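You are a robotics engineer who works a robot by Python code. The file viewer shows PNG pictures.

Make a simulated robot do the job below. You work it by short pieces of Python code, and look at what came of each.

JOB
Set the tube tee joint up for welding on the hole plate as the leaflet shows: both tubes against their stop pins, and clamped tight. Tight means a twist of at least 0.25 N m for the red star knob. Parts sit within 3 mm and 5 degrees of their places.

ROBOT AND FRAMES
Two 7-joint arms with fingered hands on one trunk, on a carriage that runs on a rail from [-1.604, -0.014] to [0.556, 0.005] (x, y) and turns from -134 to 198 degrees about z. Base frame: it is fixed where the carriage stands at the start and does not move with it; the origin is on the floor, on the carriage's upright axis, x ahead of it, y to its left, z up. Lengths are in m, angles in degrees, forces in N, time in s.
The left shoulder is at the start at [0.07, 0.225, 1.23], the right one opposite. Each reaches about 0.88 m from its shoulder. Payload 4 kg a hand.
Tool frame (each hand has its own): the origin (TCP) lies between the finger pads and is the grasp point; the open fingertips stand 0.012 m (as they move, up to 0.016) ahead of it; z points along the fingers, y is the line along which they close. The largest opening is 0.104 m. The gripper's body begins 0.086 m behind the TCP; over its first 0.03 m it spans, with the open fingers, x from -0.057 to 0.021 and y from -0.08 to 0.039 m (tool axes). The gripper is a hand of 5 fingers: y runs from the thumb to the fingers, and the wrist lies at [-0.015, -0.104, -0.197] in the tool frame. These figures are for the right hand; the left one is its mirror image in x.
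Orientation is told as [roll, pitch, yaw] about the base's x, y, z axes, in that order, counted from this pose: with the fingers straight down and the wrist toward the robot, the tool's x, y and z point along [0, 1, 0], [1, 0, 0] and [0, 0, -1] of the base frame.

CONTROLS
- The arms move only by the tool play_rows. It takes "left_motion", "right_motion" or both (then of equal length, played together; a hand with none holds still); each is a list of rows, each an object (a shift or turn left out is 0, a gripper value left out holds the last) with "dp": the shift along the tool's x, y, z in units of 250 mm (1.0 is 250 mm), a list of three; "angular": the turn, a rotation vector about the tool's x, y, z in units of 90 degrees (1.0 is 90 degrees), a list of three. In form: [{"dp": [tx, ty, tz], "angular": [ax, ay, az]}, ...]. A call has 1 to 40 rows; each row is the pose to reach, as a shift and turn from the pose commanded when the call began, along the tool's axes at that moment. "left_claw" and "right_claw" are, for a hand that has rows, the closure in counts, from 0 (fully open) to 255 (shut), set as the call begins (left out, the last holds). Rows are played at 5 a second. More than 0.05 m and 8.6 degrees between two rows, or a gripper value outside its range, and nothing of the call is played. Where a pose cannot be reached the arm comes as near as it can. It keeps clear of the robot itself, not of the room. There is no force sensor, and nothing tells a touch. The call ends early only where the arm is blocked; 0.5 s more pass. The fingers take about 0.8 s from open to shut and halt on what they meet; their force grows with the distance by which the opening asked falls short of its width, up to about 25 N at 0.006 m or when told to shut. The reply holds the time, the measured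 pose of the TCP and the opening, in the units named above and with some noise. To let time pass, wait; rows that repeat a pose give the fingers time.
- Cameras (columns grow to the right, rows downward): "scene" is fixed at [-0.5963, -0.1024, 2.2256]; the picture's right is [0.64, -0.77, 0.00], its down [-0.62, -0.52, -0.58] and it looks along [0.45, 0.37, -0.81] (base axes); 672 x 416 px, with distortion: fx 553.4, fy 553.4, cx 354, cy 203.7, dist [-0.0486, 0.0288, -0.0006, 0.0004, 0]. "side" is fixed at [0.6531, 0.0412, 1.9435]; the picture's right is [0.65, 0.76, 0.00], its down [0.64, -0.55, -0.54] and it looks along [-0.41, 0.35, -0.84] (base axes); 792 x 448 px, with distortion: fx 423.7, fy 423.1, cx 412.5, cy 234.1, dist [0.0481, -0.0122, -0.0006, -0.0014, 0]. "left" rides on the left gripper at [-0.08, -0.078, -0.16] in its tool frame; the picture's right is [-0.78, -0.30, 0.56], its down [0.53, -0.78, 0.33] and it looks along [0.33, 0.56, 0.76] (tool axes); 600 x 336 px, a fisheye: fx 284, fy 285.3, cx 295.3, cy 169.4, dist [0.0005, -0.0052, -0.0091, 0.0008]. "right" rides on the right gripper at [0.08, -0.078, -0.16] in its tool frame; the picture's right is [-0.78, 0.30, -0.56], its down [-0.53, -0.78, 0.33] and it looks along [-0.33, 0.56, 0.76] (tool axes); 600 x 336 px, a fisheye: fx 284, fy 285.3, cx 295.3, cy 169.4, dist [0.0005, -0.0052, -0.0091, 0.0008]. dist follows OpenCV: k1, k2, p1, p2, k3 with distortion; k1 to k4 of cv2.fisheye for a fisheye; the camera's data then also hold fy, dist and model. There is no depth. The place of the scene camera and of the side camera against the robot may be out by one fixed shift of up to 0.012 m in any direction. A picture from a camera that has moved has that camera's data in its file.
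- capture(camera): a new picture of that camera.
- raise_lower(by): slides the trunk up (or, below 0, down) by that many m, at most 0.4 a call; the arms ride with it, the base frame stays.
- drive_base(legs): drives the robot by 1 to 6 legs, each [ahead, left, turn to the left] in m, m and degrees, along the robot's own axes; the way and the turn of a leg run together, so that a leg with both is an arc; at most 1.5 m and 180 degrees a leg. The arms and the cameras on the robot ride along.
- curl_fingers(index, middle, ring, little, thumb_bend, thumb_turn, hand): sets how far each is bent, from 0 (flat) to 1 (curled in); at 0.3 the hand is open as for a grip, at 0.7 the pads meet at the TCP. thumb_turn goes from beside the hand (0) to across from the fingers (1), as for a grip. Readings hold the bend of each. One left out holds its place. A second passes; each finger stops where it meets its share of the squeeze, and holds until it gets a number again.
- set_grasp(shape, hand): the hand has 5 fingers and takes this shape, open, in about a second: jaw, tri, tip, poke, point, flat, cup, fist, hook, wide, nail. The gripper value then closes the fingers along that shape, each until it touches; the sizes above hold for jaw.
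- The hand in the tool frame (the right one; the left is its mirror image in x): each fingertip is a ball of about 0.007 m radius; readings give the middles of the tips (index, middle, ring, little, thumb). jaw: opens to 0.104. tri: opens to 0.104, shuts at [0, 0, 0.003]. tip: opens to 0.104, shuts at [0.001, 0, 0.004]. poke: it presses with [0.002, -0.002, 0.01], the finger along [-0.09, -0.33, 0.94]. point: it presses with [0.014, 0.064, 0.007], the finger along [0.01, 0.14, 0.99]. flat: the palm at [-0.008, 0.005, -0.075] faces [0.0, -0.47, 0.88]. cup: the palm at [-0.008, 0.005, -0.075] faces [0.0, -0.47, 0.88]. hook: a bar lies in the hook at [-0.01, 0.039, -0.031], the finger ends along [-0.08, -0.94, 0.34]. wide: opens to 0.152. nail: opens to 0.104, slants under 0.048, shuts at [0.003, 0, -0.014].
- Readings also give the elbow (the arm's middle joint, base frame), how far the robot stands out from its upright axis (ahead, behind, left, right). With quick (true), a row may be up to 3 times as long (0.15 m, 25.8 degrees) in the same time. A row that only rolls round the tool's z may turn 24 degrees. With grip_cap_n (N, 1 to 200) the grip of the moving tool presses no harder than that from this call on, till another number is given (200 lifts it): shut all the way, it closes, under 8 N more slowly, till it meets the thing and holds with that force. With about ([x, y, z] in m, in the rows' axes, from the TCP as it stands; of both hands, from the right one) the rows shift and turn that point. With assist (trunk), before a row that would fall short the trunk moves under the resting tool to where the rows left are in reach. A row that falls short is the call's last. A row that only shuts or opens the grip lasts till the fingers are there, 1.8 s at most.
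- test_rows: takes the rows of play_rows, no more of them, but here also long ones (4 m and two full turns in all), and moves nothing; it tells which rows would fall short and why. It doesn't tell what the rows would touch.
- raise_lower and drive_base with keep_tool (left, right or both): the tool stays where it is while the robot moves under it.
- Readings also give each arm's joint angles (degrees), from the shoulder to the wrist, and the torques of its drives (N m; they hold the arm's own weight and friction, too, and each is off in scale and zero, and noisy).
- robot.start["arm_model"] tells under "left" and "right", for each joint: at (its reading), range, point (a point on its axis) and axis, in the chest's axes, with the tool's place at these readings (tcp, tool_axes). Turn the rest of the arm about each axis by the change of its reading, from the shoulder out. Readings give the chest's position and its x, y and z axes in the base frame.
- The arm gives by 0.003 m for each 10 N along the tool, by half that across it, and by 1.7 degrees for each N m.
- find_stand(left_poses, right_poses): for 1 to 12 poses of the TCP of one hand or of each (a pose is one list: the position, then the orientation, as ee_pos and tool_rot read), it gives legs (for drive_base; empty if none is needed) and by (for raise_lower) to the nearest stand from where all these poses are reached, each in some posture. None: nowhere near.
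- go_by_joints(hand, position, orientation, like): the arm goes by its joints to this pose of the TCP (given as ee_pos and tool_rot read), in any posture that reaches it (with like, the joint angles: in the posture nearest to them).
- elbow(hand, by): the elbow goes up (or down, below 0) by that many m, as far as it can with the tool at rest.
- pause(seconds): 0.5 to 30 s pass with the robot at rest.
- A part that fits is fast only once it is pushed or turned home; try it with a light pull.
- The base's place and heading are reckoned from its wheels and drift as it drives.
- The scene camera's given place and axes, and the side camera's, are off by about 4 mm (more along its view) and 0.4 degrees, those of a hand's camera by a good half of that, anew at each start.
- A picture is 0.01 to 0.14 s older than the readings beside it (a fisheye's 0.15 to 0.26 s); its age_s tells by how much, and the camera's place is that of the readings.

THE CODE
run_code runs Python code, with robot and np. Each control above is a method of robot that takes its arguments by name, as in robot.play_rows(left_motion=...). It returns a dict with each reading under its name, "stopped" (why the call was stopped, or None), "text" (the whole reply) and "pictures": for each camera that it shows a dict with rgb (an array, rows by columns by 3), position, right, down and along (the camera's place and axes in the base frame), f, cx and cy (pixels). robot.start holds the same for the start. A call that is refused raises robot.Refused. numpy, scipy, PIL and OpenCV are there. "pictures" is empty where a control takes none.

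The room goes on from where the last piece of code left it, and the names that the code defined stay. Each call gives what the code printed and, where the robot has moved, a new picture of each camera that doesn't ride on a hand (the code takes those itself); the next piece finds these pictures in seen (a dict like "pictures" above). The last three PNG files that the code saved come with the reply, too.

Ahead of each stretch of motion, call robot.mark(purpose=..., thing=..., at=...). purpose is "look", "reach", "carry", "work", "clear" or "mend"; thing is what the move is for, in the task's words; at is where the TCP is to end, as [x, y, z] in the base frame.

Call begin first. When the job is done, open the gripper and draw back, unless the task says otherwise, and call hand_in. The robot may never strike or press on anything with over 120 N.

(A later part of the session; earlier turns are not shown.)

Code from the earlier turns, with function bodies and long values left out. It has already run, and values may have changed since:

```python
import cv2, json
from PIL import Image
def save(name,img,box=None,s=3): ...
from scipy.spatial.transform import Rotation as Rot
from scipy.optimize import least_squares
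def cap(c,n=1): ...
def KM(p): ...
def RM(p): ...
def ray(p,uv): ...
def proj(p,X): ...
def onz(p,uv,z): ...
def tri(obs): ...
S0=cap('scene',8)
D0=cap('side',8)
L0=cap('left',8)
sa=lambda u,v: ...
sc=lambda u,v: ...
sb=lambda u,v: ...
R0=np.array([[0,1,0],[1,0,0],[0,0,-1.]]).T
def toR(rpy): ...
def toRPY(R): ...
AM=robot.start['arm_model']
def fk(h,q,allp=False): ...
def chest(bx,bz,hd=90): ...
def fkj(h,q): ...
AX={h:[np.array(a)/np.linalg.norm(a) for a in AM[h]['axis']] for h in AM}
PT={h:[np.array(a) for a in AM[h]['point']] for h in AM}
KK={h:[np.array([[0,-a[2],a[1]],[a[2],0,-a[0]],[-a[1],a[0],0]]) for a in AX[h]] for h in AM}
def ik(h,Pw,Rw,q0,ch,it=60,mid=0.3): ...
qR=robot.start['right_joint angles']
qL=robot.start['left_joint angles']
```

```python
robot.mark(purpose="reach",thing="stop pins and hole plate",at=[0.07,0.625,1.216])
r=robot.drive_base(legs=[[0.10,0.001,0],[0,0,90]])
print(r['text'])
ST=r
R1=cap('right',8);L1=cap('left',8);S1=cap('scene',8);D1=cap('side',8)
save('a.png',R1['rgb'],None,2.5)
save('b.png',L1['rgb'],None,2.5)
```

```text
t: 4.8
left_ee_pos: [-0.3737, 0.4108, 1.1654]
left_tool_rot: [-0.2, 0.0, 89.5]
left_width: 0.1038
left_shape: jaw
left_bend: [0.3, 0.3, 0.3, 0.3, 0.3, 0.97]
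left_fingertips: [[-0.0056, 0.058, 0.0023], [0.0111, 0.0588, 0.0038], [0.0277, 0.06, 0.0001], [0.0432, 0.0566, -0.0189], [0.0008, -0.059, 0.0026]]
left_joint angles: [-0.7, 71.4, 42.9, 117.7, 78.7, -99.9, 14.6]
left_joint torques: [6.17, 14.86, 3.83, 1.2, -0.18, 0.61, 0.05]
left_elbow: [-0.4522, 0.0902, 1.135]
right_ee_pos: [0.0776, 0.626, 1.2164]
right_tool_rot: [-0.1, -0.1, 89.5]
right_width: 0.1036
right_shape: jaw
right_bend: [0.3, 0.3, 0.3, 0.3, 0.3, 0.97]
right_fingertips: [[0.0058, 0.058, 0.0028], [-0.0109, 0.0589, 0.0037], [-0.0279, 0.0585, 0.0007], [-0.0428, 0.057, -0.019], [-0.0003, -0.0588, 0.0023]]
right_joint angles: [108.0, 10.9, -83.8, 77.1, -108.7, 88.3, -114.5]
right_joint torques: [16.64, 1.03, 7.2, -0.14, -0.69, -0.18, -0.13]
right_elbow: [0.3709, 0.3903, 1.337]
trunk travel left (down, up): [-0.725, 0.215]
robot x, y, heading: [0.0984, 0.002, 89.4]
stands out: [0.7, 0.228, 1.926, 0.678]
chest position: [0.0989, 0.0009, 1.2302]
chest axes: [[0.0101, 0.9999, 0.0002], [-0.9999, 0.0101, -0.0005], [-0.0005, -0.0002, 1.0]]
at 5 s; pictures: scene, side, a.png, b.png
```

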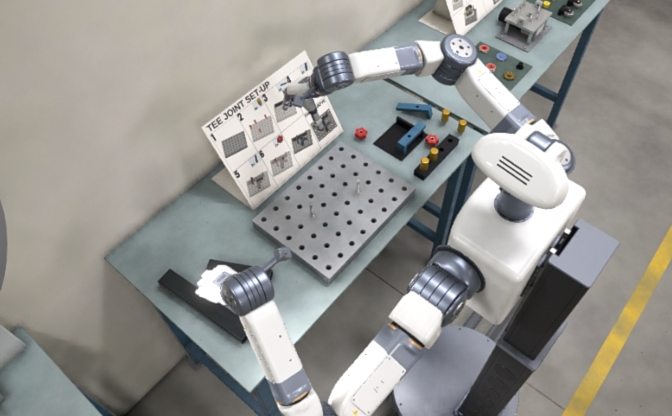

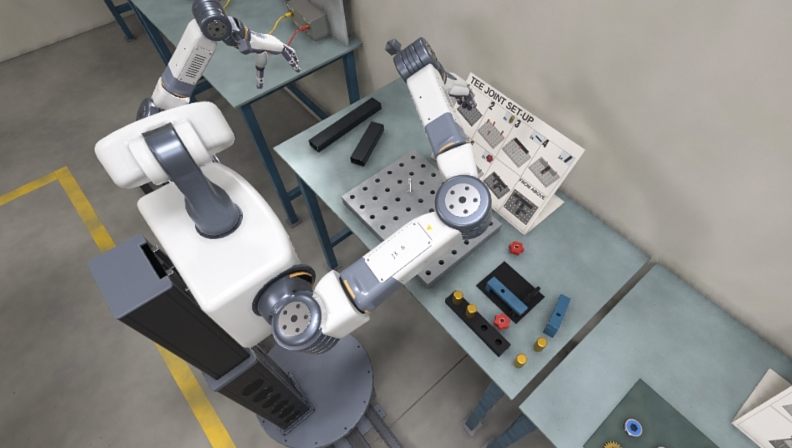

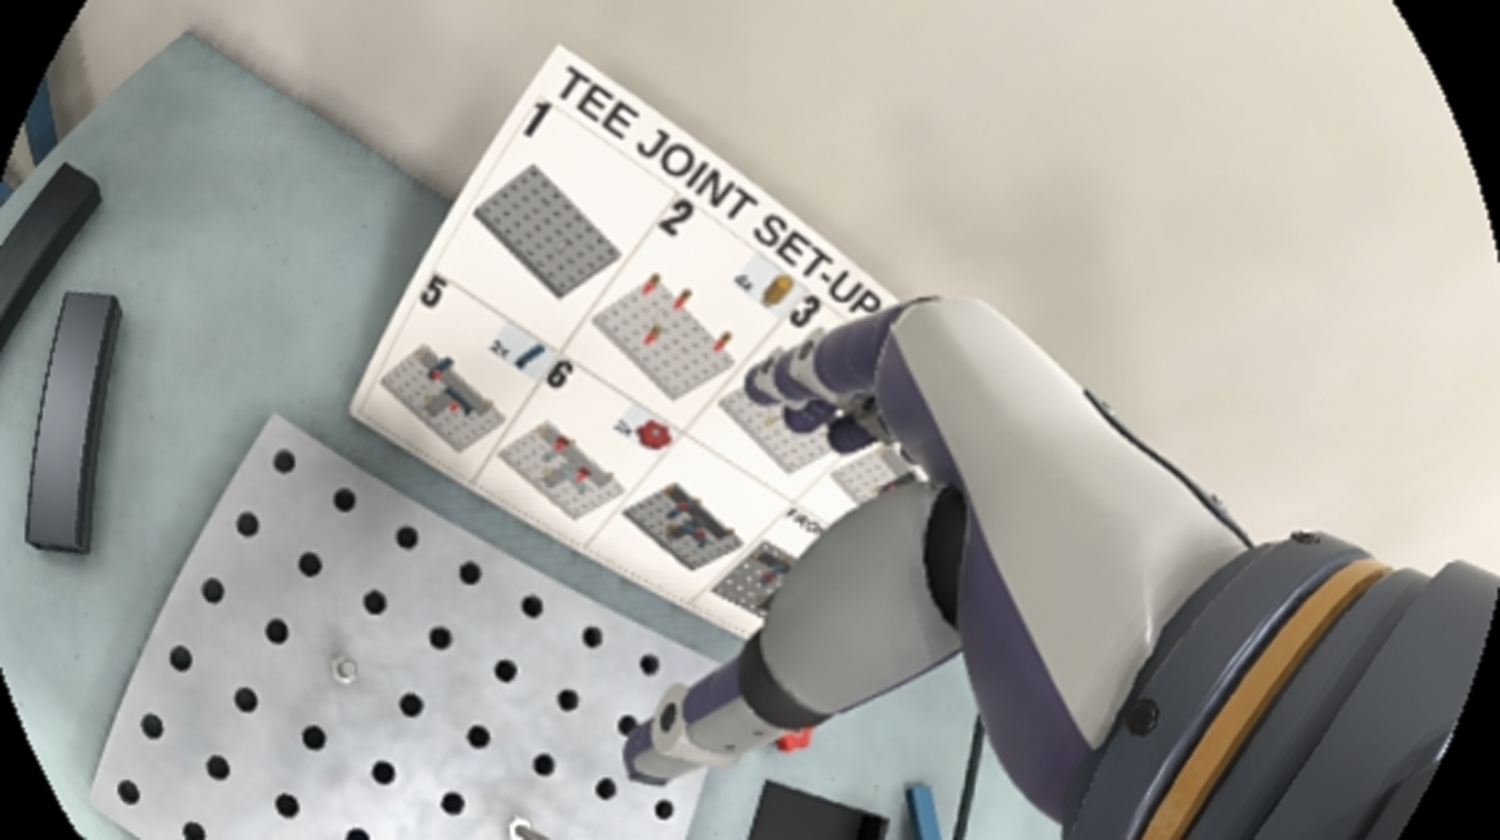

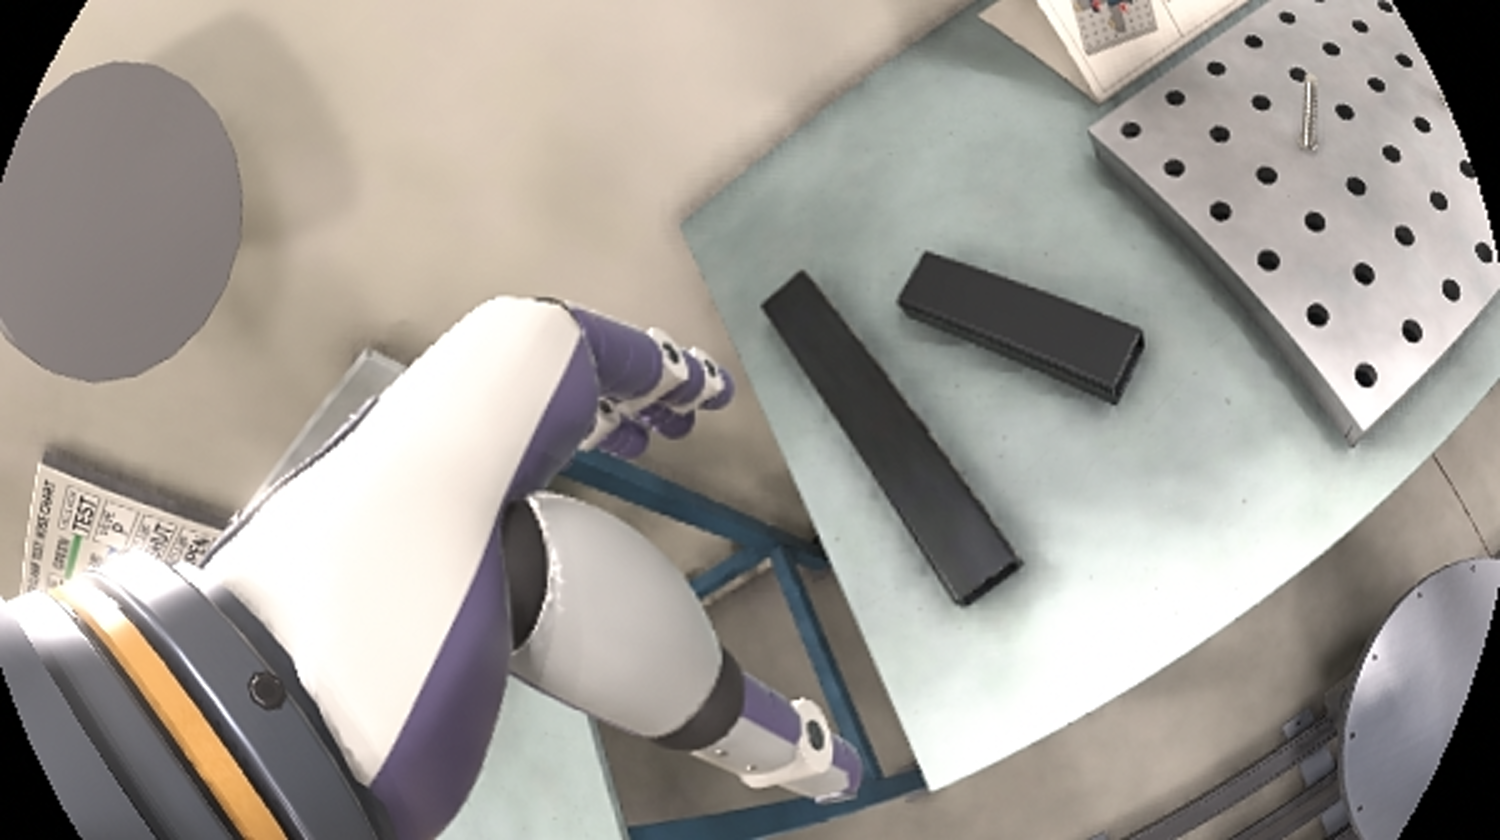

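```python
print(onz(S0,sa(453,718),0.872), tri([(S0,sa(453,718)),(R1,(351/2.5,413/2.5))]), tri([(S0,sa(245,390)),(R1,(559/2.5,45/2.5))]))
TL=np.array([-0.0621,0.8879,1.1252]);TR=np.array([0.3557,0.889,1.1255]);BL=onz(S0,sa(453,718),0.872)
def rect(p,O,U,V,W,H,interp=cv2.INTER_CUBIC):
    a,b=np.meshgrid((np.arange(W)+.5)/W,(np.arange(H)+.5)/H)
    X=O+a[...,None]*U+b[...,None]*V
    uv=proj(p,X.reshape(-1,3)).reshape(H,W,2).astype(np.float32)
    return cv2.remap(p['rgb'],uv[...,0],uv[...,1],interp)
Image.fromarray(rect(R1,TL,TR-TL,BL-TL,1680,1188,cv2.INTER_LANCZOS4)).save('a.png')
Image.fromarray(rect(D1,TL,TR-TL,BL-TL,1260,891,cv2.INTER_LANCZOS4)).save('b.png')
```

```text
[-0.0614  0.7389  0.872 ] (array([-0.0676,  0.7246,  0.8898]), [array([0.9, 0.4]), array([ 0.2, -1.7])]) (array([-0.07  ,  0.8734,  1.1337]), [array([0.7, 2.1]), array([ 3.6, -2.5])])
at 5 s; pictures: a.png, b.png
```

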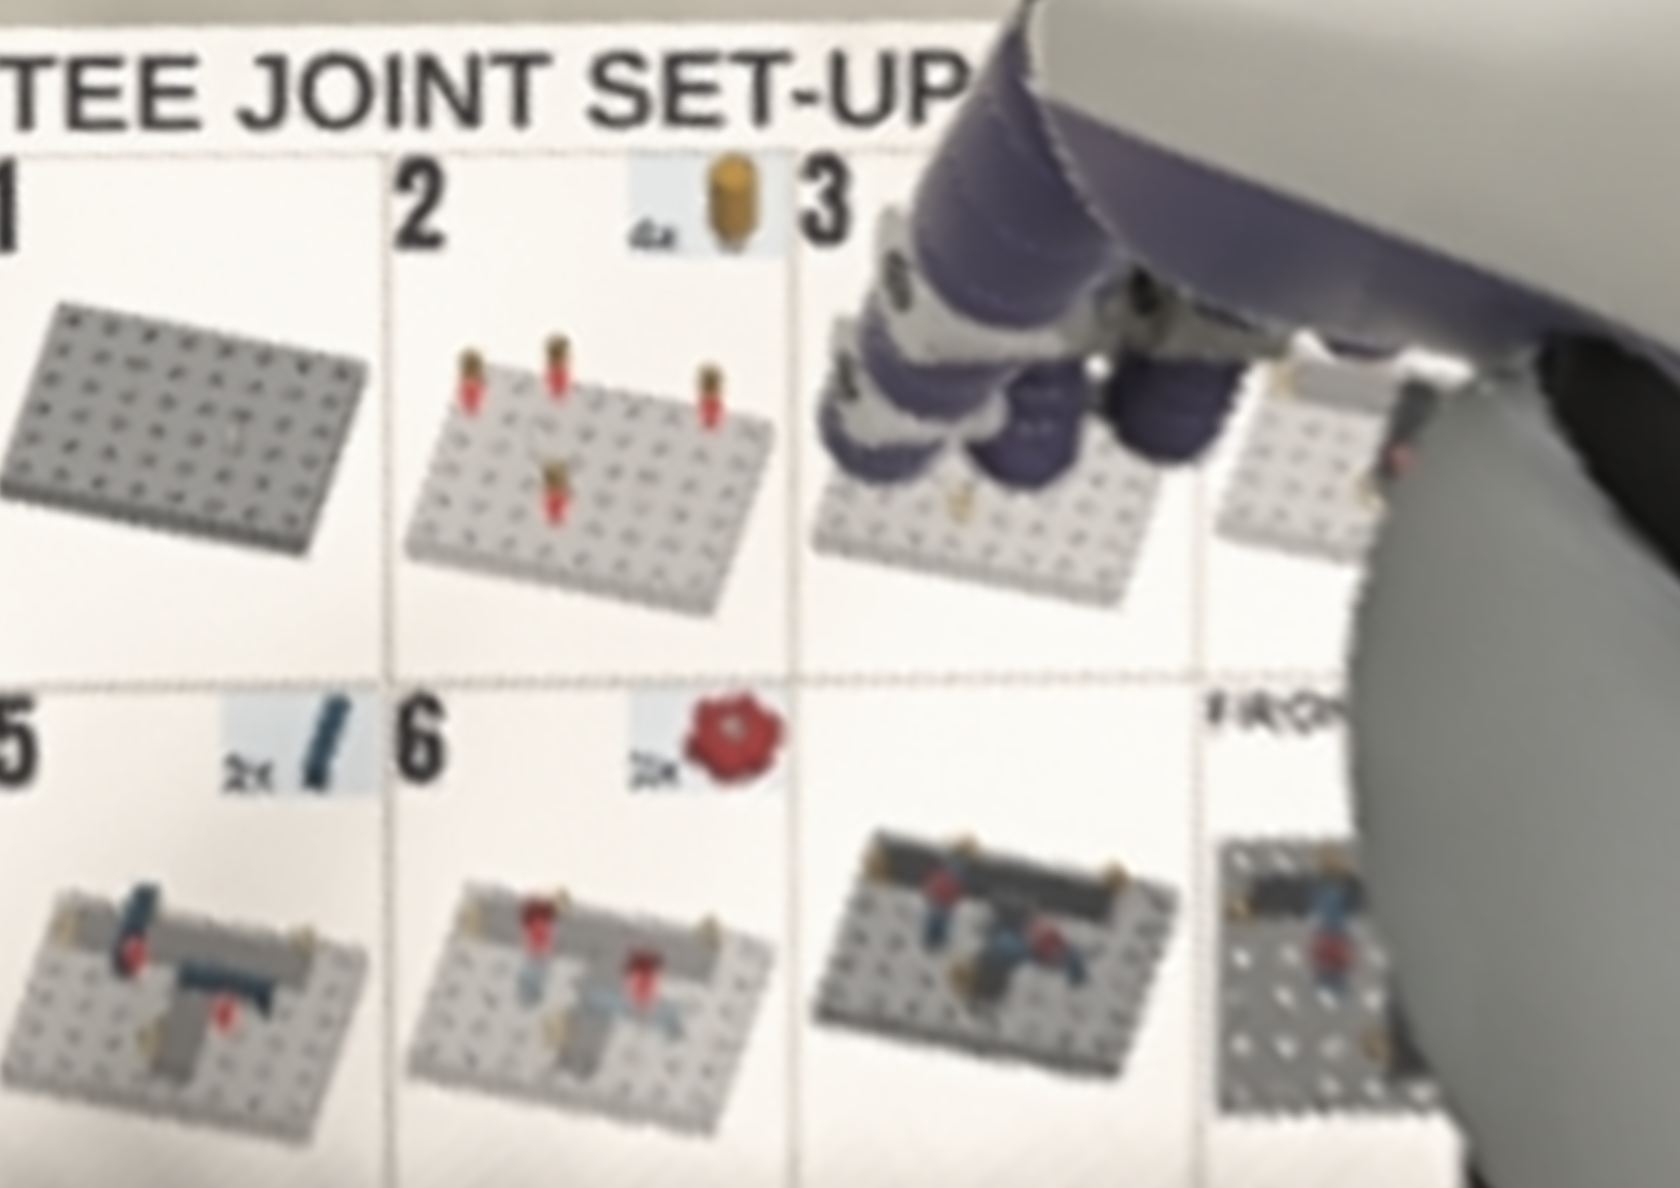

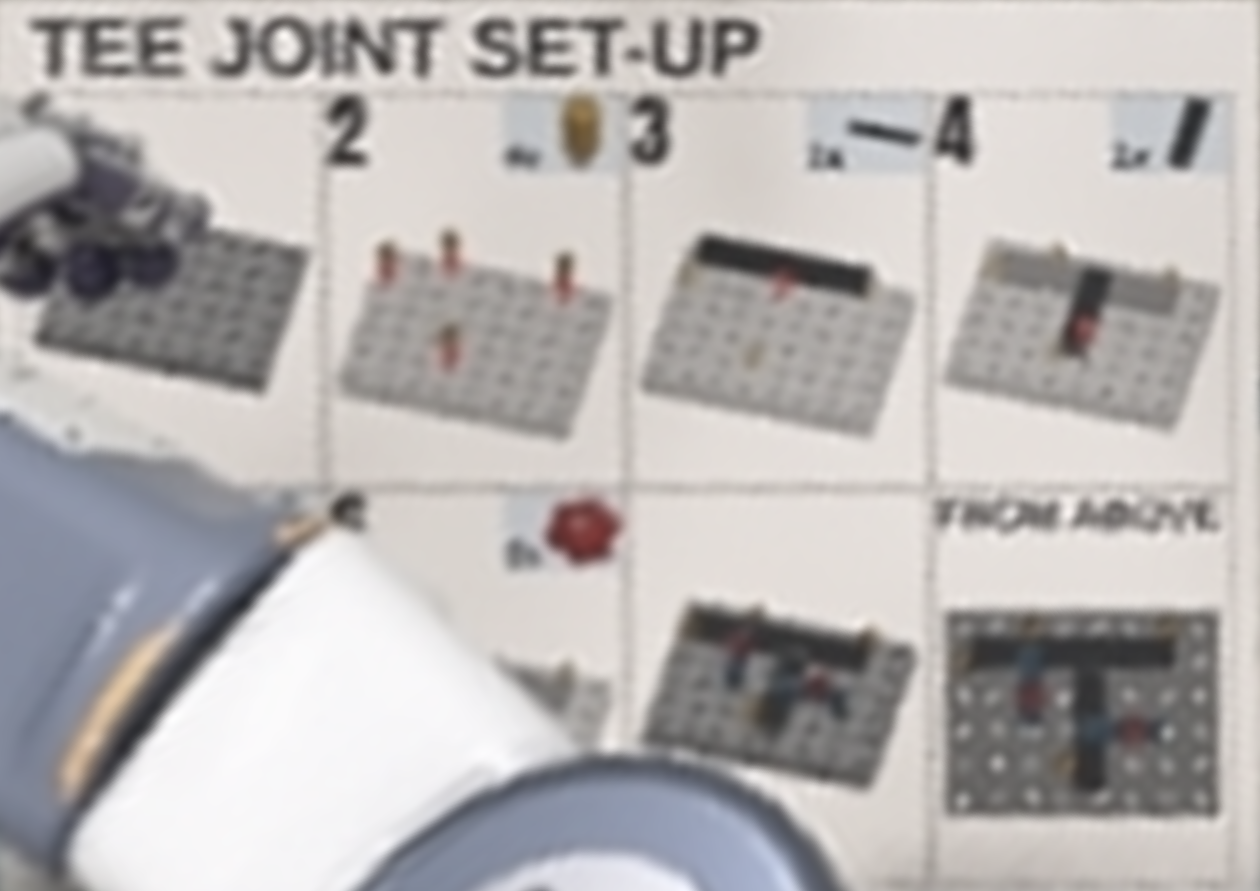

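```python
for i in range(4):
    r=robot.capture(camera='right');p=r['pictures']['right'];print(p['position'],p['along'],r['text'][:100],r['taken'])
STUDS=[(2,3),(5,2)]
def hole(i,j,G): # G: x0,y0,z0,yaw(deg)
    c,s=np.cos(np.radians(G[3])),np.sin(np.radians(G[3]))
    return np.array([G[0]+0.05*(c*i-s*j),G[1]+0.05*(s*i+c*j),G[2]])
def findholes(p,G,win=0.016,skip=()):
    out={}
    for i in range(8):
        for j in range(6):
            if (i,j) in STUDS or (i,j) in skip: continue
            X=hole(i,j,G);uv=proj(p,X);H,W=p['rgb'].shape[:2]
            if not(6<uv[0]<W-6 and 6<uv[1]<H-6): continue
            ok=True
            for it,w in enumerate((win,0.012,0.012)):
                im=rect(p,X+[-w,w,0],np.array([2*w,0,0]),np.array([0,-2*w,0]),64,64,cv2.INTER_LINEAR).astype(float).mean(2)
                bg=np.median(np.r_[im[0],im[-1],im[:,0],im[:,-1]]);lo=np.percentile(im,3)
                if bg<60 or lo>0.6*bg: ok=False;break
                m=(im<(bg+lo)/2).astype(np.uint8)
                n,lab,st,cen=cv2.connectedComponentsWithStats(m)
                if n<2: ok=False;break
                k=1+np.argmin(np.linalg.norm(cen[1:]-31.5,axis=1)-np.sqrt(st[1:,4]))
                X=X+np.array([cen[k][0]-31.5,31.5-cen[k][1],0])*2*w/64
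                dia=np.sqrt(st[k,4]*4/np.pi)*2*w/64
            if ok and 0.010<dia<0.0165 and abs(st[k,2]-st[k,3])<6 and st[k,4]>0.7*st[k,2]*st[k,3]:
                out[(i,j)]=(proj(p,X),dia)
    return out
def adj(p,v):
    q=dict(p);dR=Rot.from_rotvec(v[3:]).as_matrix()
    q['position']=np.array(p['position'])+v[:3]
    U,_,Vt=np.linalg.svd(RM(p));M=(U@Vt)@dR.T
    q['right'],q['down'],q['along']=M
    return q
def fitG(p,hs,G0):
    f=lambda G:np.concatenate([proj(p,hole(*k,G))-v[0] for k,v in hs.items()])
    s=least_squares(f,G0,loss='soft_l1',f_scale=0.3,x_scale=[1,1,1,100]);return s.x,np.sqrt(np.mean(s.fun**2))
def fitcam(p,hs,G):
    f=lambda v:np.concatenate([proj(adj(p,v),hole(*k,G))-w[0] for k,w in hs.items()])
    s=least_squares(f,np.zeros(6),loss='soft_l1',f_scale=0.3);return s.x,np.sqrt(np.mean(s.fun**2))
G0=np.array([-0.076,0.424,0.90,0])
HS={}
for n,p in (('S1',S1),('D0',D0),('D1',D1),('R1',R1),('L1',L1)):
    hs=findholes(p,G0,0.022);G,e=fitG(p,hs,G0);hs=findholes(p,G);G,e=fitG(p,hs,G);HS[n]=hs
    v,e2=fitcam(p,hs,G)
    print(n,len(hs),G,round(e,3),np.mean([v_[1] for v_ in hs.values()]),v[:3],np.degrees(v[3:]),round(e2,3))
```

```text
[-0.0041  0.5488  1.3756] [ 0.3415  0.5516 -0.761 ] taken 
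[-0.0041  0.5488  1.3756] [ 0.3415  0.5516 -0.761 ] taken 
[-0.0041  0.5488  1.3756] [ 0.3415  0.5516 -0.761 ] taken 
[-0.0041  0.5488  1.3756] [ 0.3415  0.5516 -0.761 ] taken 
S1 46 [-0.0722  0.4277  0.892   0.4901] 0.074 0.014102626909822337 [0.0055 0.0022 0.0073] [-0.1663  0.2609  0.0432] 0.046
D0 35 [-0.0781  0.4239  0.8947  0.3687] 0.071 0.014497952207134426 [-0.003   0.0002  0.0029] [-0.0505 -0.1692 -0.0315] 0.065
D1 27 [-0.078   0.4238  0.8953  0.3594] 0.413 0.014304059831415765 [-0.0022  0.0023  0.0045] [-0.1673 -0.1566 -0.0124] 0.403
R1 29 [-0.0846  0.4153  0.8915  0.8899] 0.072 0.015042004820799273 [0.0003 0.0015 0.0002] [-0.1704  0.0283 -0.0011] 0.068
L1 29 [-0.0885  0.4115  0.8974  0.9571] 0.122 0.015533798323661469 [-0.0032  0.0025 -0.001 ] [-0.2572 -0.3611 -0.1195] 0.046
at 5 s; pictures: none, as the robot has not moved
```

```python
CMD={h:(np.array(ST[h+'_ee_pos']),toR(ST[h+'_tool_rot'])) for h in('left','right')}
def meas(h,r=None):
    r=r or ST
    return np.array(r[h+'_ee_pos']),toR(r[h+'_tool_rot'])
def mkpath(h,wps,sm=2.0):
    # wps: (pos, rpy or None, [v m/row],[w deg/row])
    P0,Rc=CMD[h];e0=toRPY(Rc)
    if wps[0][1] is not None: e0[2]+=360*np.round((wps[0][1][2]-e0[2])/360) if abs(wps[0][1][2]-e0[2])>270 else 0
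    X=[np.r_[P0,e0]];T=[0.]
    for w in wps:
        x=np.r_[X[-1][:3] if w[0] is None else w[0],X[-1][3:] if w[1] is None else w[1]]
        v=w[2] if len(w)>2 else 0.044;om=w[3] if len(w)>3 else 7.5
        d=np.linalg.norm(x[:3]-X[-1][:3]);a=np.linalg.norm(x[3:]-X[-1][3:])
        X.append(x);T.append(T[-1]+max(d/v,a/om,1e-3))
    X=np.array(X);T=np.array(T)
    n=max(1,int(np.ceil(T[-1]+sm-1e-6)));T=T*(n-sm)/T[-1] if n>sm else T
    out=[]
    for k in range(1,n+1):
        ts=k-np.linspace(0,sm,21) if sm>0 else np.array([k])
        out.append([np.mean(np.interp(ts,T,X[:,i])) for i in range(6)])
    out[-1]=X[-1]
    return [(np.array(o[:3]),toR(o[3:])) for o in out]
def torows(h,poses):
    P0,Rc=CMD[h]
    return [{'dp':(Rc.T@(p-P0)/0.25).tolist(),'angular':(Rot.from_matrix(Rc.T@R).as_rotvec()/(np.pi/2)).tolist()} for p,R in poses]
def show(h,r=None):
    r=r or ST;p,R=meas(h,r)
    print(h,'t',r['t'],'stopped',r['stopped'],'pos',p,'rot',r[h+'_tool_rot'],'w',r[h+'_width'],'dP(mm)',np.round((p-CMD[h][0])*1000,1),'dR',np.round(np.degrees(Rot.from_matrix(R@CMD[h][1].T).as_rotvec()),2))
    print('   q',r[h+'_joint angles'],'tau',r[h+'_joint torques'],'chestz',r['chest position'][2])
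LOG=[]
def play(poses,claw=None,**kw):
    global ST
    a={}
    n=max(len(v) for v in poses.values())
    for h,ps in poses.items():
        ps=ps+[ps[-1]]*(n-len(ps));a[h+'_motion']=torows(h,ps)
    for h,c in (claw or {}).items(): a[h+'_claw']=int(c)
    r=robot.play_rows(**a,**kw);ST=r;LOG.append({k:v for k,v in r.items() if k!='pictures'})
    for h,ps in poses.items():
        CMD[h]=ps[-1]
        show(h)
    if r['stopped']: print('STOPPED',r['text'])
    return r
def go(h,wps,claw=None,sm=2.0,**kw):
    return play({h:mkpath(h,wps,sm)},None if claw is None else {h:claw},**kw)
def test(h,wps,sm=2.0):
    ps=mkpath(h,wps,sm);r=robot.test_rows(**{h+'_motion':torows(h,ps)});print(len(ps),'rows:',r['text']);return r
def hand(h): print(ST[h+'_shape'],ST[h+'_width'],ST[h+'_bend'],ST[h+'_fingertips'])
W=[([0.37,0.53,1.08],[0,0,85])]
test('right',W+[([0.425,0.425,0.99],[0,0,80]),([0.425,0.425,0.91],[0,0,80])])
robot.mark(purpose="reach",thing="first stop pin",at=[0.425,0.425,0.91])
ST=robot.set_grasp(shape='tri',hand='right');hand('right')
go('right',W,claw=130);hand('right')
R2=cap('right',8);VR=[(R1,None),(R2,ST)]
save('a.png',R2['rgb'],None,2.5)
```

```text
15 rows: every row is in reach
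right fingertips at the last pose, as now bent (base frame): [[0.429, 0.481, 0.907], [0.446, 0.479, 0.906], [0.463, 0.476, 0.91], [0.477, 0.472, 0.929], [0.415, 0.365, 0.908]]
tri 0.1021 [0.31, 0.3, 0.93, 0.92, 0.3, 0.97] [[0.0087, 0.0582, 0.0033], [-0.0091, 0.0595, 0.0041], [-0.0248, -0.0067, -0.0537], [-0.0371, -0.0093, -0.0557], [-0.0003, -0.0588, 0.0023]]
right t 8.4 stopped None pos [0.3698 0.5308 1.0778] rot [0.0, 0.0, 84.7] w 0.0504 dP(mm) [-0.2  0.8 -2.2] dR [ 0.   0.  -0.3]
   q [95.3, 64.7, -87.5, 120.4, -117.0, 77.1, -117.2] tau [11.89, -1.15, 7.89, 0.35, -0.53, -0.19, -0.11] chestz 1.2307
tri 0.0504 [0.51, 0.5, 0.95, 0.96, 0.5, 1.0] [[0.0088, 0.0321, 0.0044], [-0.0091, 0.0318, 0.0045], [-0.0264, -0.0074, -0.0551], [-0.0372, -0.0089, -0.0606], [0.0004, -0.034, 0.003]]
at 8 s; pictures: scene, side, a.png
```

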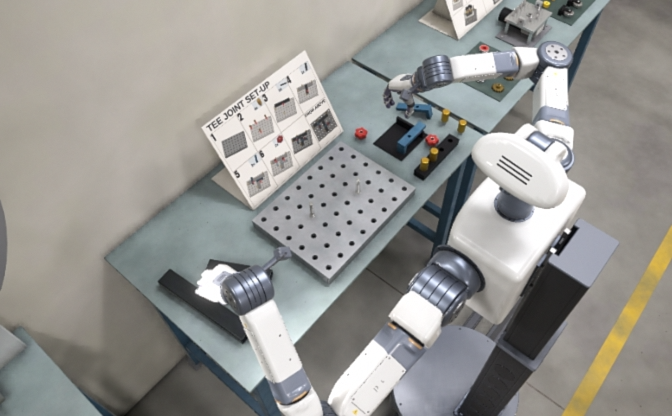

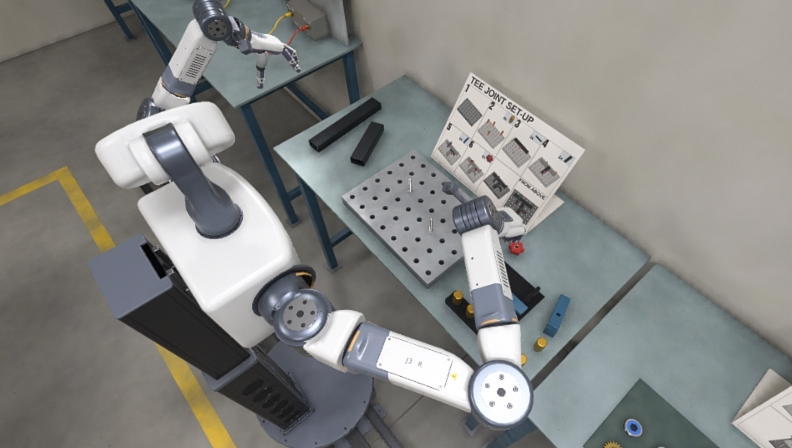

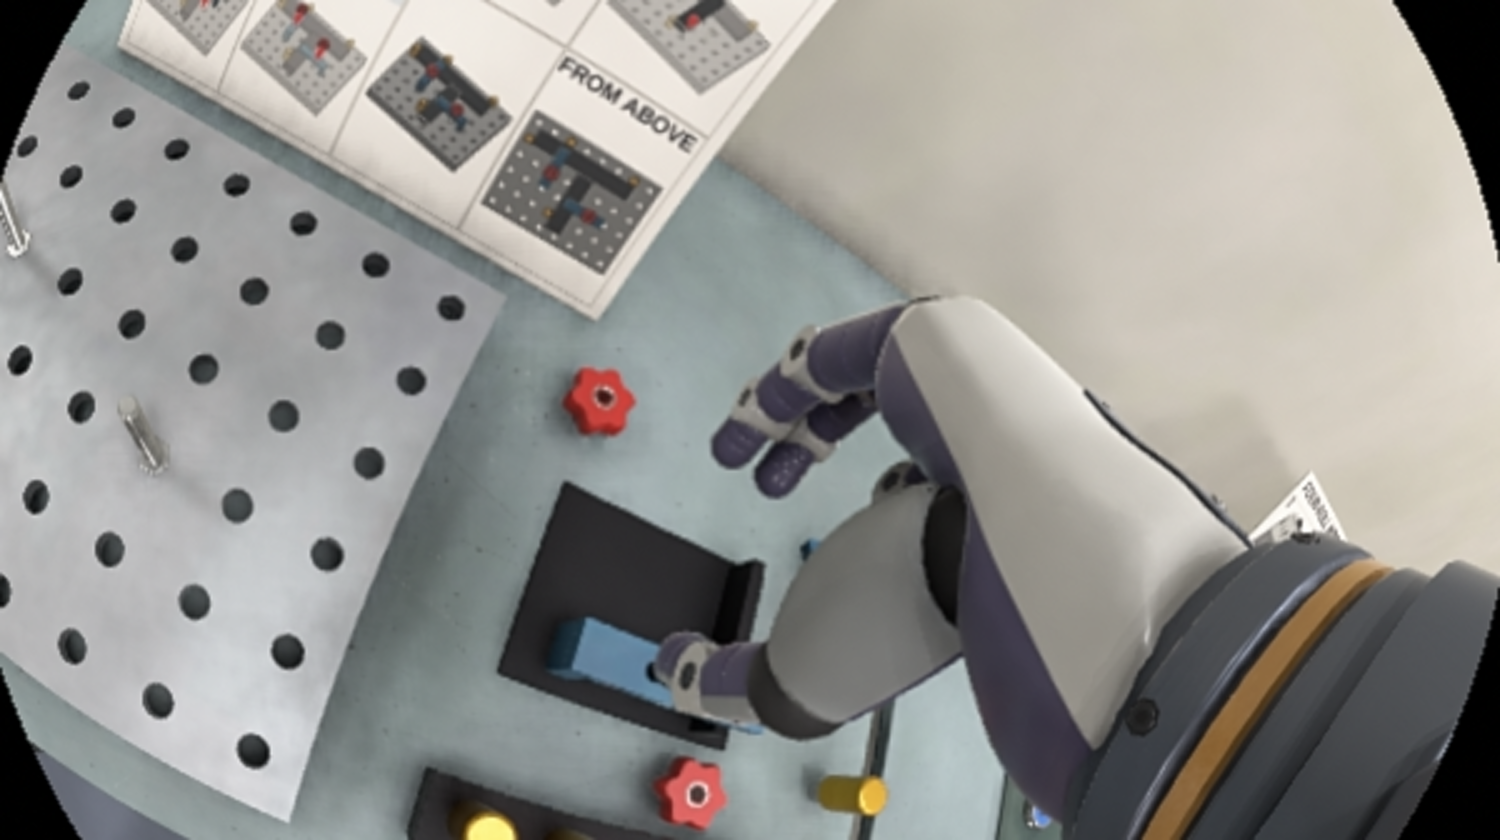

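```python
G1=np.array([-0.0846,0.4153,0.8915,0.89])
hs=findholes(R2,G1,0.02);G,e=fitG(R2,hs,G1);hs=findholes(R2,G);G,e=fitG(R2,hs,G);HS['R2']=hs
v,e2=fitcam(R2,hs,G);print(len(hs),G,e,v[:3],np.degrees(v[3:]),e2)
# camera in tool frame from readings
for p,(pp,RR) in ((R2,meas('right')),):
    print(RR.T@(p['position']-pp),RM(p)@RR)
# rectify panel via 4 plate corners
src=np.float32([[538,110],[662,187],[604,275],[482,203]]);src=(src+.5)/2.5-.5
d=ray(R2,src);n=np.cross(TR-TL,BL-TL);n/=np.linalg.norm(n);O=BL+[-0.008,-0.008,-0.003]
X=R2['position']+d*(((O-R2['position'])@n)/(d@n))[:,None];print(X)
U=(X[1]-X[0]+X[2]-X[3])/2;V=(X[3]-X[0]+X[2]-X[1])/2;O=X.mean(0)-U/2-V/2
Image.fromarray(rect(R2,O-0.05*U-0.05*V,1.1*U,1.1*V,880,660,cv2.INTER_LANCZOS4)).save('a.png')
Image.fromarray(rect(R2,O-2.4*U-0.25*V,2.4*U,1.4*V,1440,630,cv2.INTER_LANCZOS4)).save('b.png')
S2=cap('scene',8);D2=cap('side',8)
a=cv2.resize(S2['rgb'][90:190,345:480],None,fx=7,fy=7,interpolation=cv2.INTER_CUBIC)
b=cv2.resize(D1['rgb'][235:375,440:575],None,fx=7,fy=7,interpolation=cv2.INTER_CUBIC)
Image.fromarray(np.vstack([a,b])).save('c.png')
```

```text
30 [-0.0816  0.4164  0.8922  0.4185] 0.08625165638478073 [ 0.001   0.0009 -0.0002] [-0.1258  0.1578  0.0293] 0.06857252860910279
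[ 0.0806 -0.0783 -0.1598] [[-0.7752  0.2965 -0.5578]
 [-0.5361 -0.7757  0.3329]
 [-0.334   0.5571  0.7603]]
[[0.2486 0.7788 0.9493]
 [0.3365 0.7792 0.9496]
 [0.338  0.7451 0.8917]
 [0.2484 0.7447 0.8914]]
at 8 s; pictures: a.png, b.png, c.png
```

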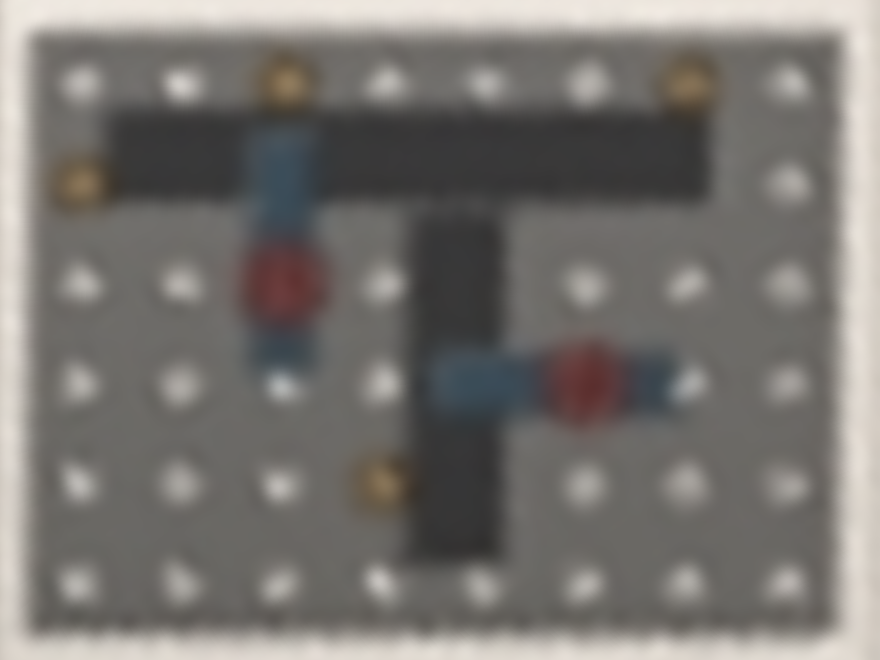

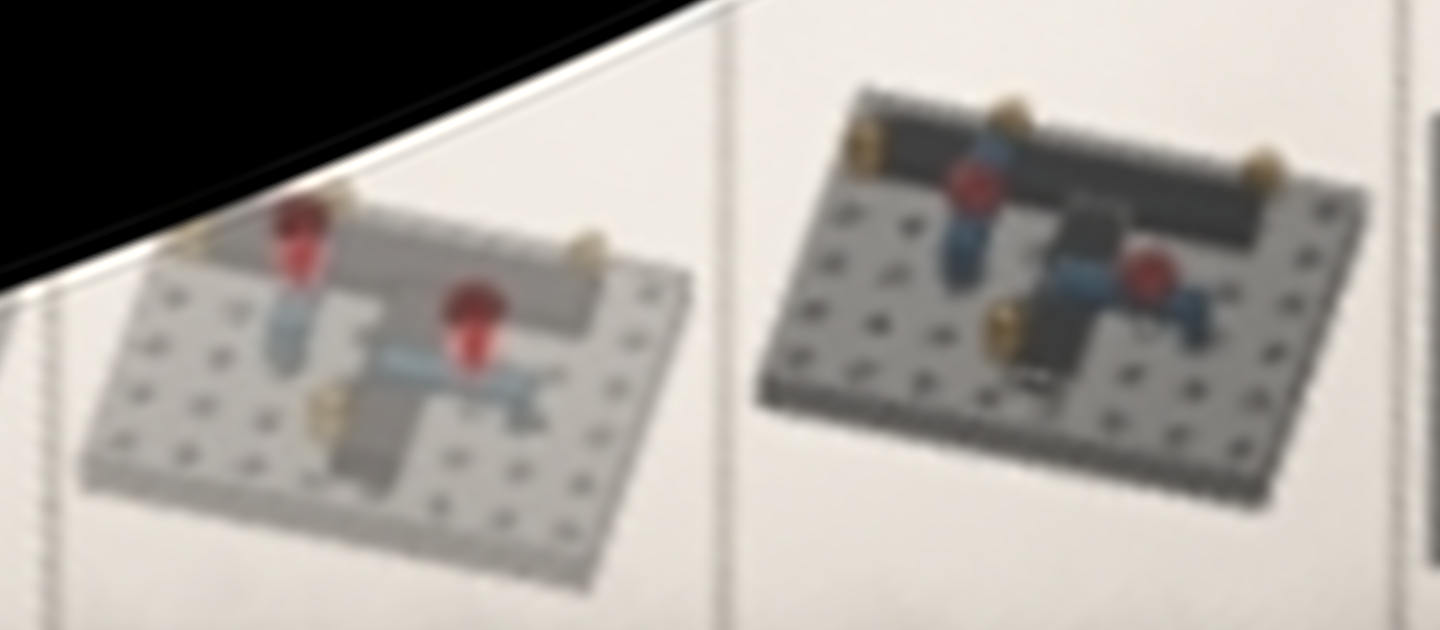

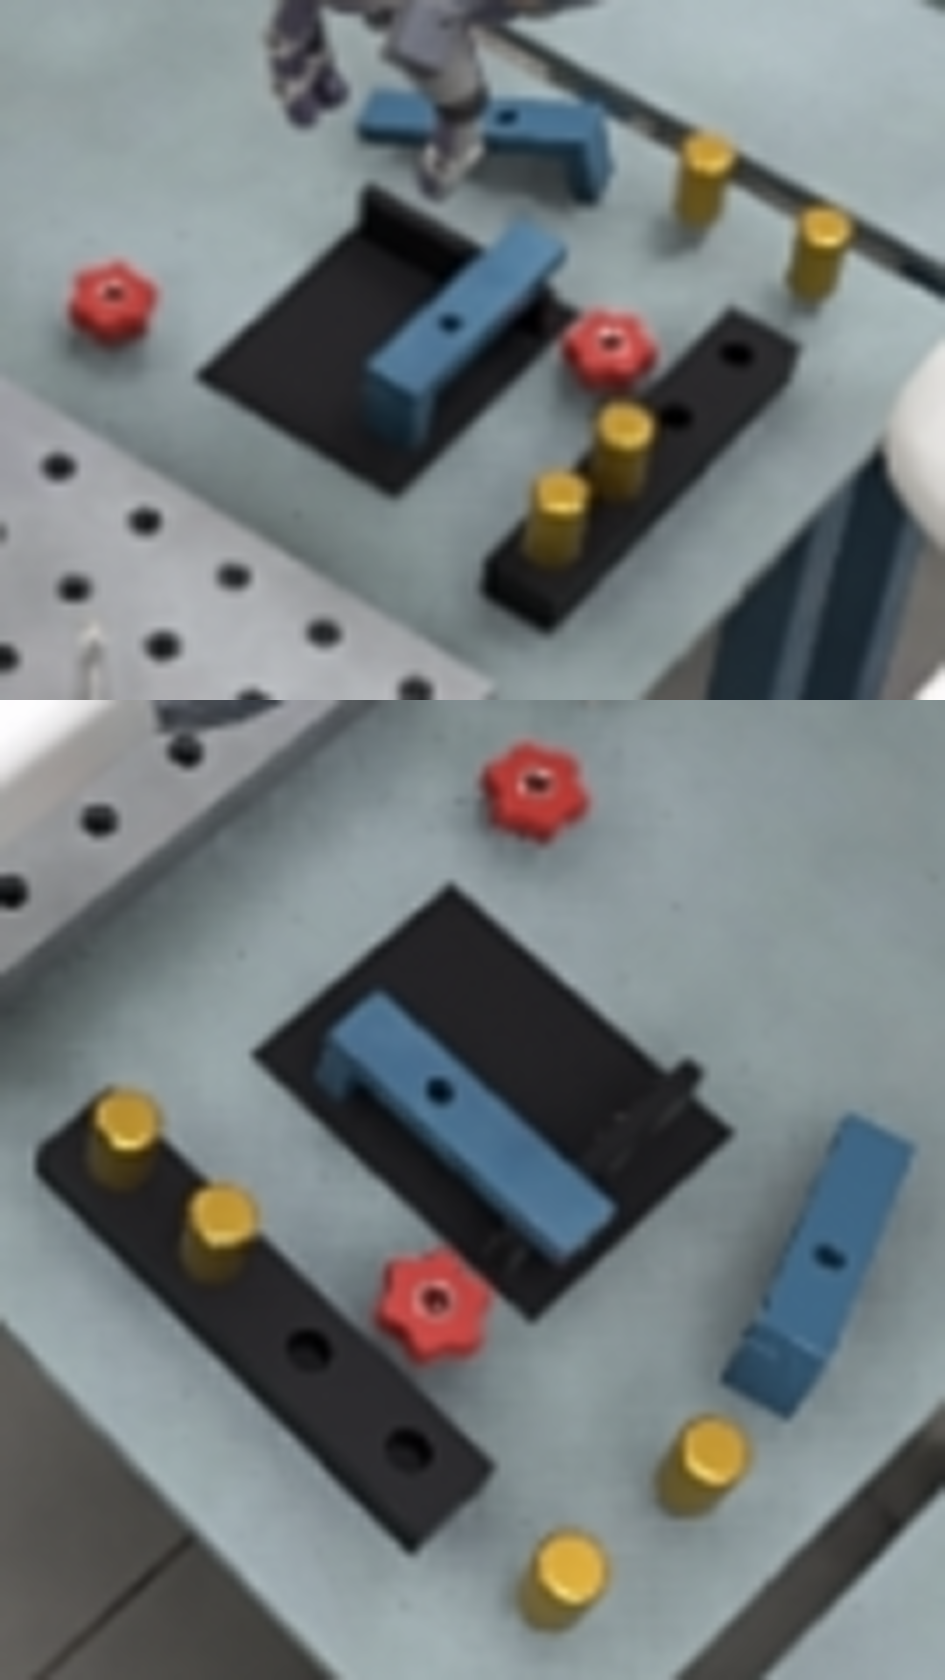

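```python
GW=np.array([-0.083,0.416,0.892,0.55])
def pnp(p,G=None,win=0.016,verbose=True,skip=()):
    q=p
    for it in range(2):
        hs=findholes(q,GW,win if it==0 else 0.013,skip)
        if len(hs)<5: print('few holes',len(hs));return None
        v,e=fitcam(p,hs,GW);q=adj(p,v)
        res={k:np.linalg.norm(proj(q,hole(*k,GW))-w[0]) for k,w in hs.items()}
        hs={k:w for k,w in hs.items() if res[k]<0.5}
        v,e=fitcam(p,hs,GW);q=adj(p,v)
    if verbose: print('pnp',len(hs),'shift mm',np.round(v[:3]*1000,1),'rot',np.round(np.degrees(v[3:]),2),'rms',round(e,3))
    q['hs']=hs;q['v']=v;q['raw']=p
    return q
def withimg(c,p):
    q=dict(c);q['rgb']=p['rgb'];return q
SC=pnp(S2,win=0.024);DC=pnp(D2,win=0.024);R1c=pnp(R1);R2c=pnp(R2);L1c=pnp(L1,win=0.02)
s7=lambda u,v:(345+(u+.5)/7-.5,90+(v+.5)/7-.5)
d7=lambda u,v:(440+(u+.5)/7-.5,235+(v-700+.5)/7-.5)
r25=lambda u,v:((u+.5)/2.5-.5,(v+.5)/2.5-.5)
OB={}
for n,a,c,b in [('pinA',(708,153),(716,1449),(873,796)),('pinB',(825,227),(571,1565),None),('pinC',(626,425),(224,1216),None),('pinD',(562,492),(128,1121),(490,833)),('knob1',(610,342),(436,1300),(698,795)),('knob2',(114,293),(538,783),(605,397)),('cl1',(451,323),(440,1090),None),('cl2',(507,116),(830,1255),None),('rack4',(737,353),(408,1450),None),('rack3',(676,416),(309,1350),None),('mat1',(197,375),(451,884),(566,482)),('mat2',(396,497),(251,1054),(498,672))]:
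    o=[(SC,s7(*a)),(DC,d7(*c))]+([(R2c,r25(*b))] if b else [])
    OB[n]=tri(o)[0];print(n,tri(o),tri(o[:2])[0])
print('stud top',tri([(R2c,r25(127,405)),(DC,sc(563,633))]),hole(5,2,GW))
save('a.png',R2['rgb'],(310,295,370,336),14)
save('b.png',L0['rgb'],(320,120,400,190),12)
save('c.png',R2['rgb'],(35,145,85,200),14)
```

```text
pnp 46 shift mm [-4.6 -9.4  7.9] rot [-0.19  0.27  0.1 ] rms 0.044
pnp 35 shift mm [-5.6 -5.1 -1.2] rot [-0.04 -0.11  0.18] rms 0.053
pnp 30 shift mm [2.3 1.5 0.6] rot [-0.15 -0.01 -0.35] rms 0.077
pnp 30 shift mm [-0.5  1.3 -0.4] rot [-0.12  0.15  0.16] rms 0.068
pnp 29 shift mm [ 1.8  8.5 -6.4] rot [-0.26 -0.36 -0.53] rms 0.046
pinA (array([0.5997, 0.4979, 0.9118]), [array([-0.1, -0.1]), array([-0.3,  0.2]), array([ 0.1, -0.2])]) [0.5998 0.4981 0.9116]
pinB (array([0.5941, 0.4281, 0.9128]), [array([-0.1, -0.1]), array([-0.2,  0.2])]) [0.5941 0.4281 0.9128]
pinC (array([0.4275, 0.4253, 0.9209]), [array([-0., -0.]), array([-0.,  0.])]) [0.4275 0.4253 0.9209]
pinD (array([0.3774, 0.4261, 0.919 ]), [array([-0.6,  0.2]), array([0.3, 0. ]), array([0.4, 1.6])]) [0.3775 0.4246 0.921 ]
knob1 (array([0.4943, 0.4756, 0.8837]), [array([ 0.1, -0.1]), array([-0.1,  0.1]), array([-0.2, -0.3])]) [0.4943 0.4761 0.883 ]
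knob2 (array([0.3683, 0.6725, 0.8845]), [array([-0.1, -0.1]), array([-0.1,  0.1]), array([0. , 0.1])]) [0.3684 0.6725 0.8845]
cl1 (array([0.4407, 0.5308, 0.9027]), [array([-0.1, -0.1]), array([-0.1,  0.1])]) [0.4407 0.5308 0.9027]
cl2 (array([0.5781, 0.5979, 0.8888]), [array([-0.1, -0.2]), array([-0.2,  0.2])]) [0.5781 0.5979 0.8888]
rack4 (array([0.5267, 0.4265, 0.8831]), [array([-0., -0.]), array([-0.,  0.])]) [0.5267 0.4265 0.8831]
rack3 (array([0.477 , 0.4265, 0.8823]), [array([-0., -0.]), array([-0.,  0.])]) [0.477  0.4265 0.8823]
mat1 (array([0.3712, 0.6238, 0.8594]), [array([-0.1, -0.1]), array([-0.1,  0.1]), array([0. , 0.1])]) [0.3712 0.6237 0.8594]
mat2 (array([0.372 , 0.5064, 0.8589]), [array([0., 0.]), array([ 0. , -0.1]), array([0.1, 0. ])]) [0.3721 0.5064 0.859 ]
stud top (array([0.1617, 0.5208, 0.9465]), [array([0., 0.]), array([-0., -0.])]) [0.166  0.5184 0.892 ]
at 8 s; pictures: a.png, b.png, c.png
```

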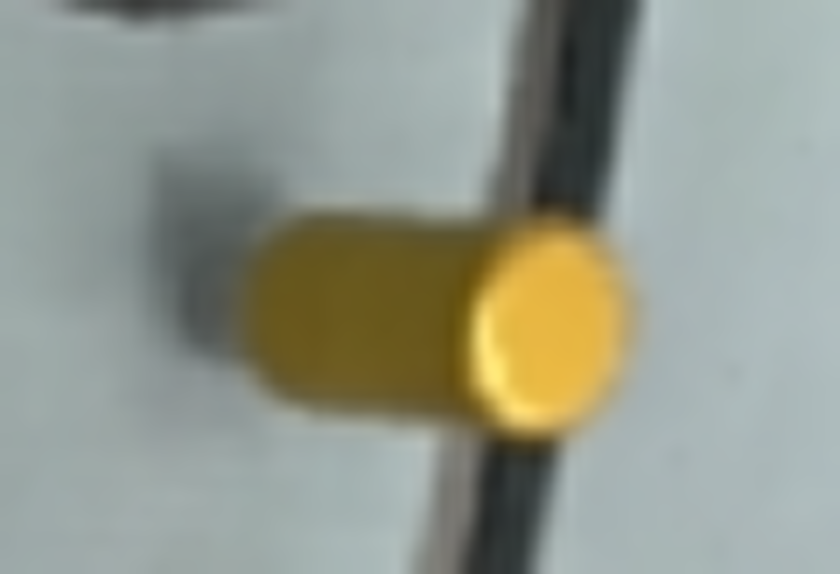

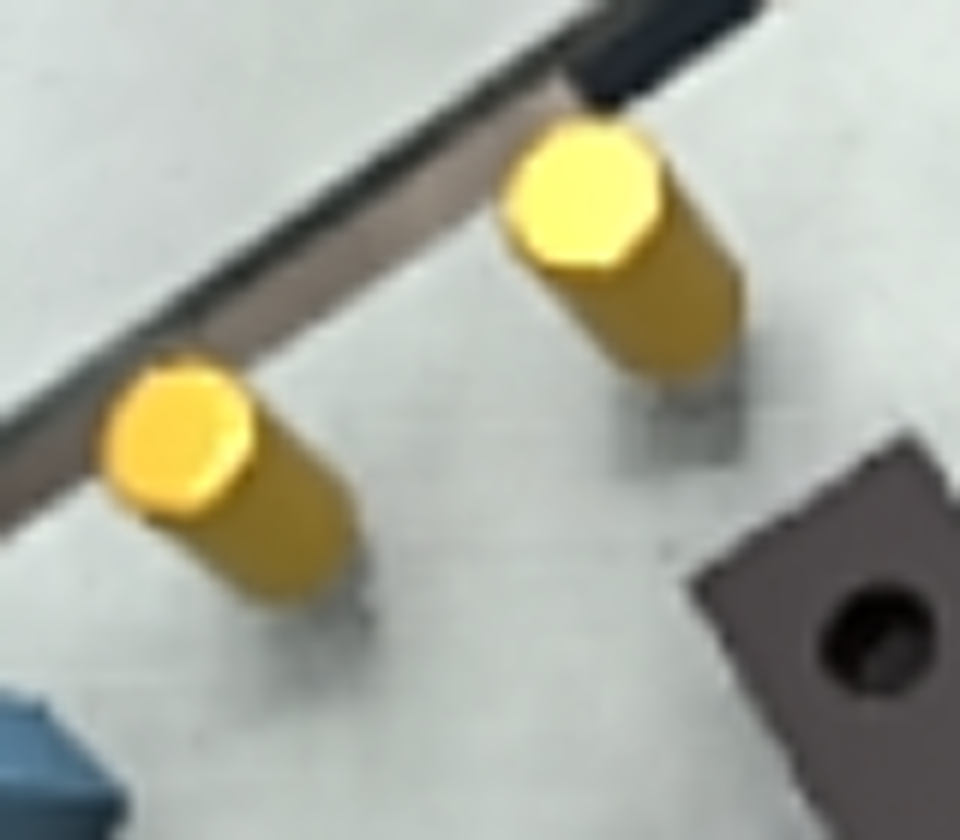

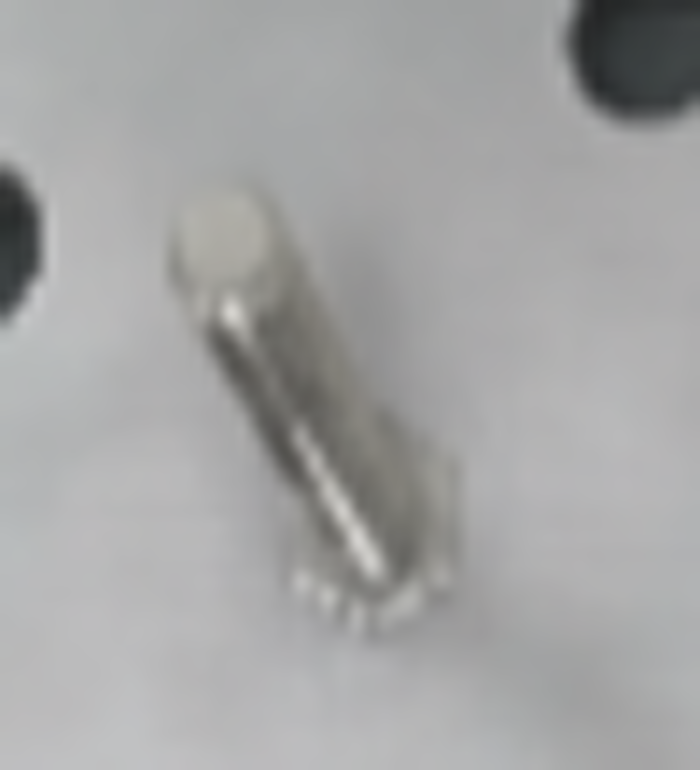

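```python
def orth(M): U,_,Vt=np.linalg.svd(M);return U@Vt
pp,RR=meas('right')
CT={'right':(np.array([0.0802,-0.0781,-0.1599]),orth(RM(R2)@RR))}
def toolcam(h,p):
    q=dict(p);q['position']=CT[h][0];q['right'],q['down'],q['along']=CT[h][1];return q
def toolpose(h,c):
    R=RM(c).T@CT[h][1];return c['position']-R@CT[h][0],R
def ball(p,X,r,n=40):
    d=np.array(X)-p['position'];L=np.linalg.norm(d);d/=L
    a=np.cross(d,[0.3,0.5,0.8]);a/=np.linalg.norm(a);b=np.cross(d,a);t=np.linspace(0,2*np.pi,n)
    return np.array(X)+r*(np.cos(t)[:,None]*a+np.sin(t)[:,None]*b)
def circ(X,r,R=np.eye(3),n=48):
    t=np.linspace(0,2*np.pi,n);return np.array(X)+r*(np.cos(t)[:,None]*R[:,0]+np.sin(t)[:,None]*R[:,1])
def overlay(p,curves,box,s,name=None,gain=1,col=(0,255,0)):
    x0,y0,x1,y1=[int(b) for b in box];x0=max(x0,0);y0=max(y0,0)
    img=p['rgb'][y0:y1,x0:x1]
    if gain!=1: img=(255*(img/255.)**(1/gain)).astype(np.uint8)
    img=cv2.resize(img,None,fx=s,fy=s,interpolation=cv2.INTER_CUBIC).copy()
    for c in curves:
        uv=(np.atleast_2d(proj(p,c))-[x0,y0]+.5)*s-.5
        if len(uv)==1: cv2.circle(img,tuple(np.round(uv[0]).astype(int)),2,col,-1)
        else: cv2.polylines(img,[np.round(uv*16).astype(np.int32)],False,col,1,cv2.LINE_AA,4)
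    if name: Image.fromarray(img).save(name)
    return img
tc=toolcam('right',R2);ft=ST['right_fingertips']
a=overlay(tc,[ball(tc,ft[i],0.007) for i in (0,1,4)],(245,150,345,295),8)
tc=toolcam('right',R1);ft=robot.start['right_fingertips']
b=overlay(tc,[ball(tc,ft[i],0.007) for i in (0,1,2,3,4)],(240,130,365,325),8)
Image.fromarray(a).save('a.png');Image.fromarray(b).save('b.png')
for c in (R1c,R2c):
    P_,R_=toolpose('right',c);print(P_,toRPY(R_))
z=np.linspace(0.94,0.97,31);uv=proj(R2c,[np.r_[hole(5,2,GW)[:2],k] for k in z]);t=np.array([35+222.5/14-.5,145+232.5/14-.5]);i=np.argmin(np.linalg.norm(uv-t,axis=1));print(z[i],uv[i]-t)
```

```text
[0.08   0.6262 1.2161] [-0.0646  0.252  88.9501]
[0.3682 0.5318 1.077 ] [ 0.1408  0.1306 84.8597]
0.959 [-0.3892  0.0552]
at 8 s; pictures: a.png, b.png
```

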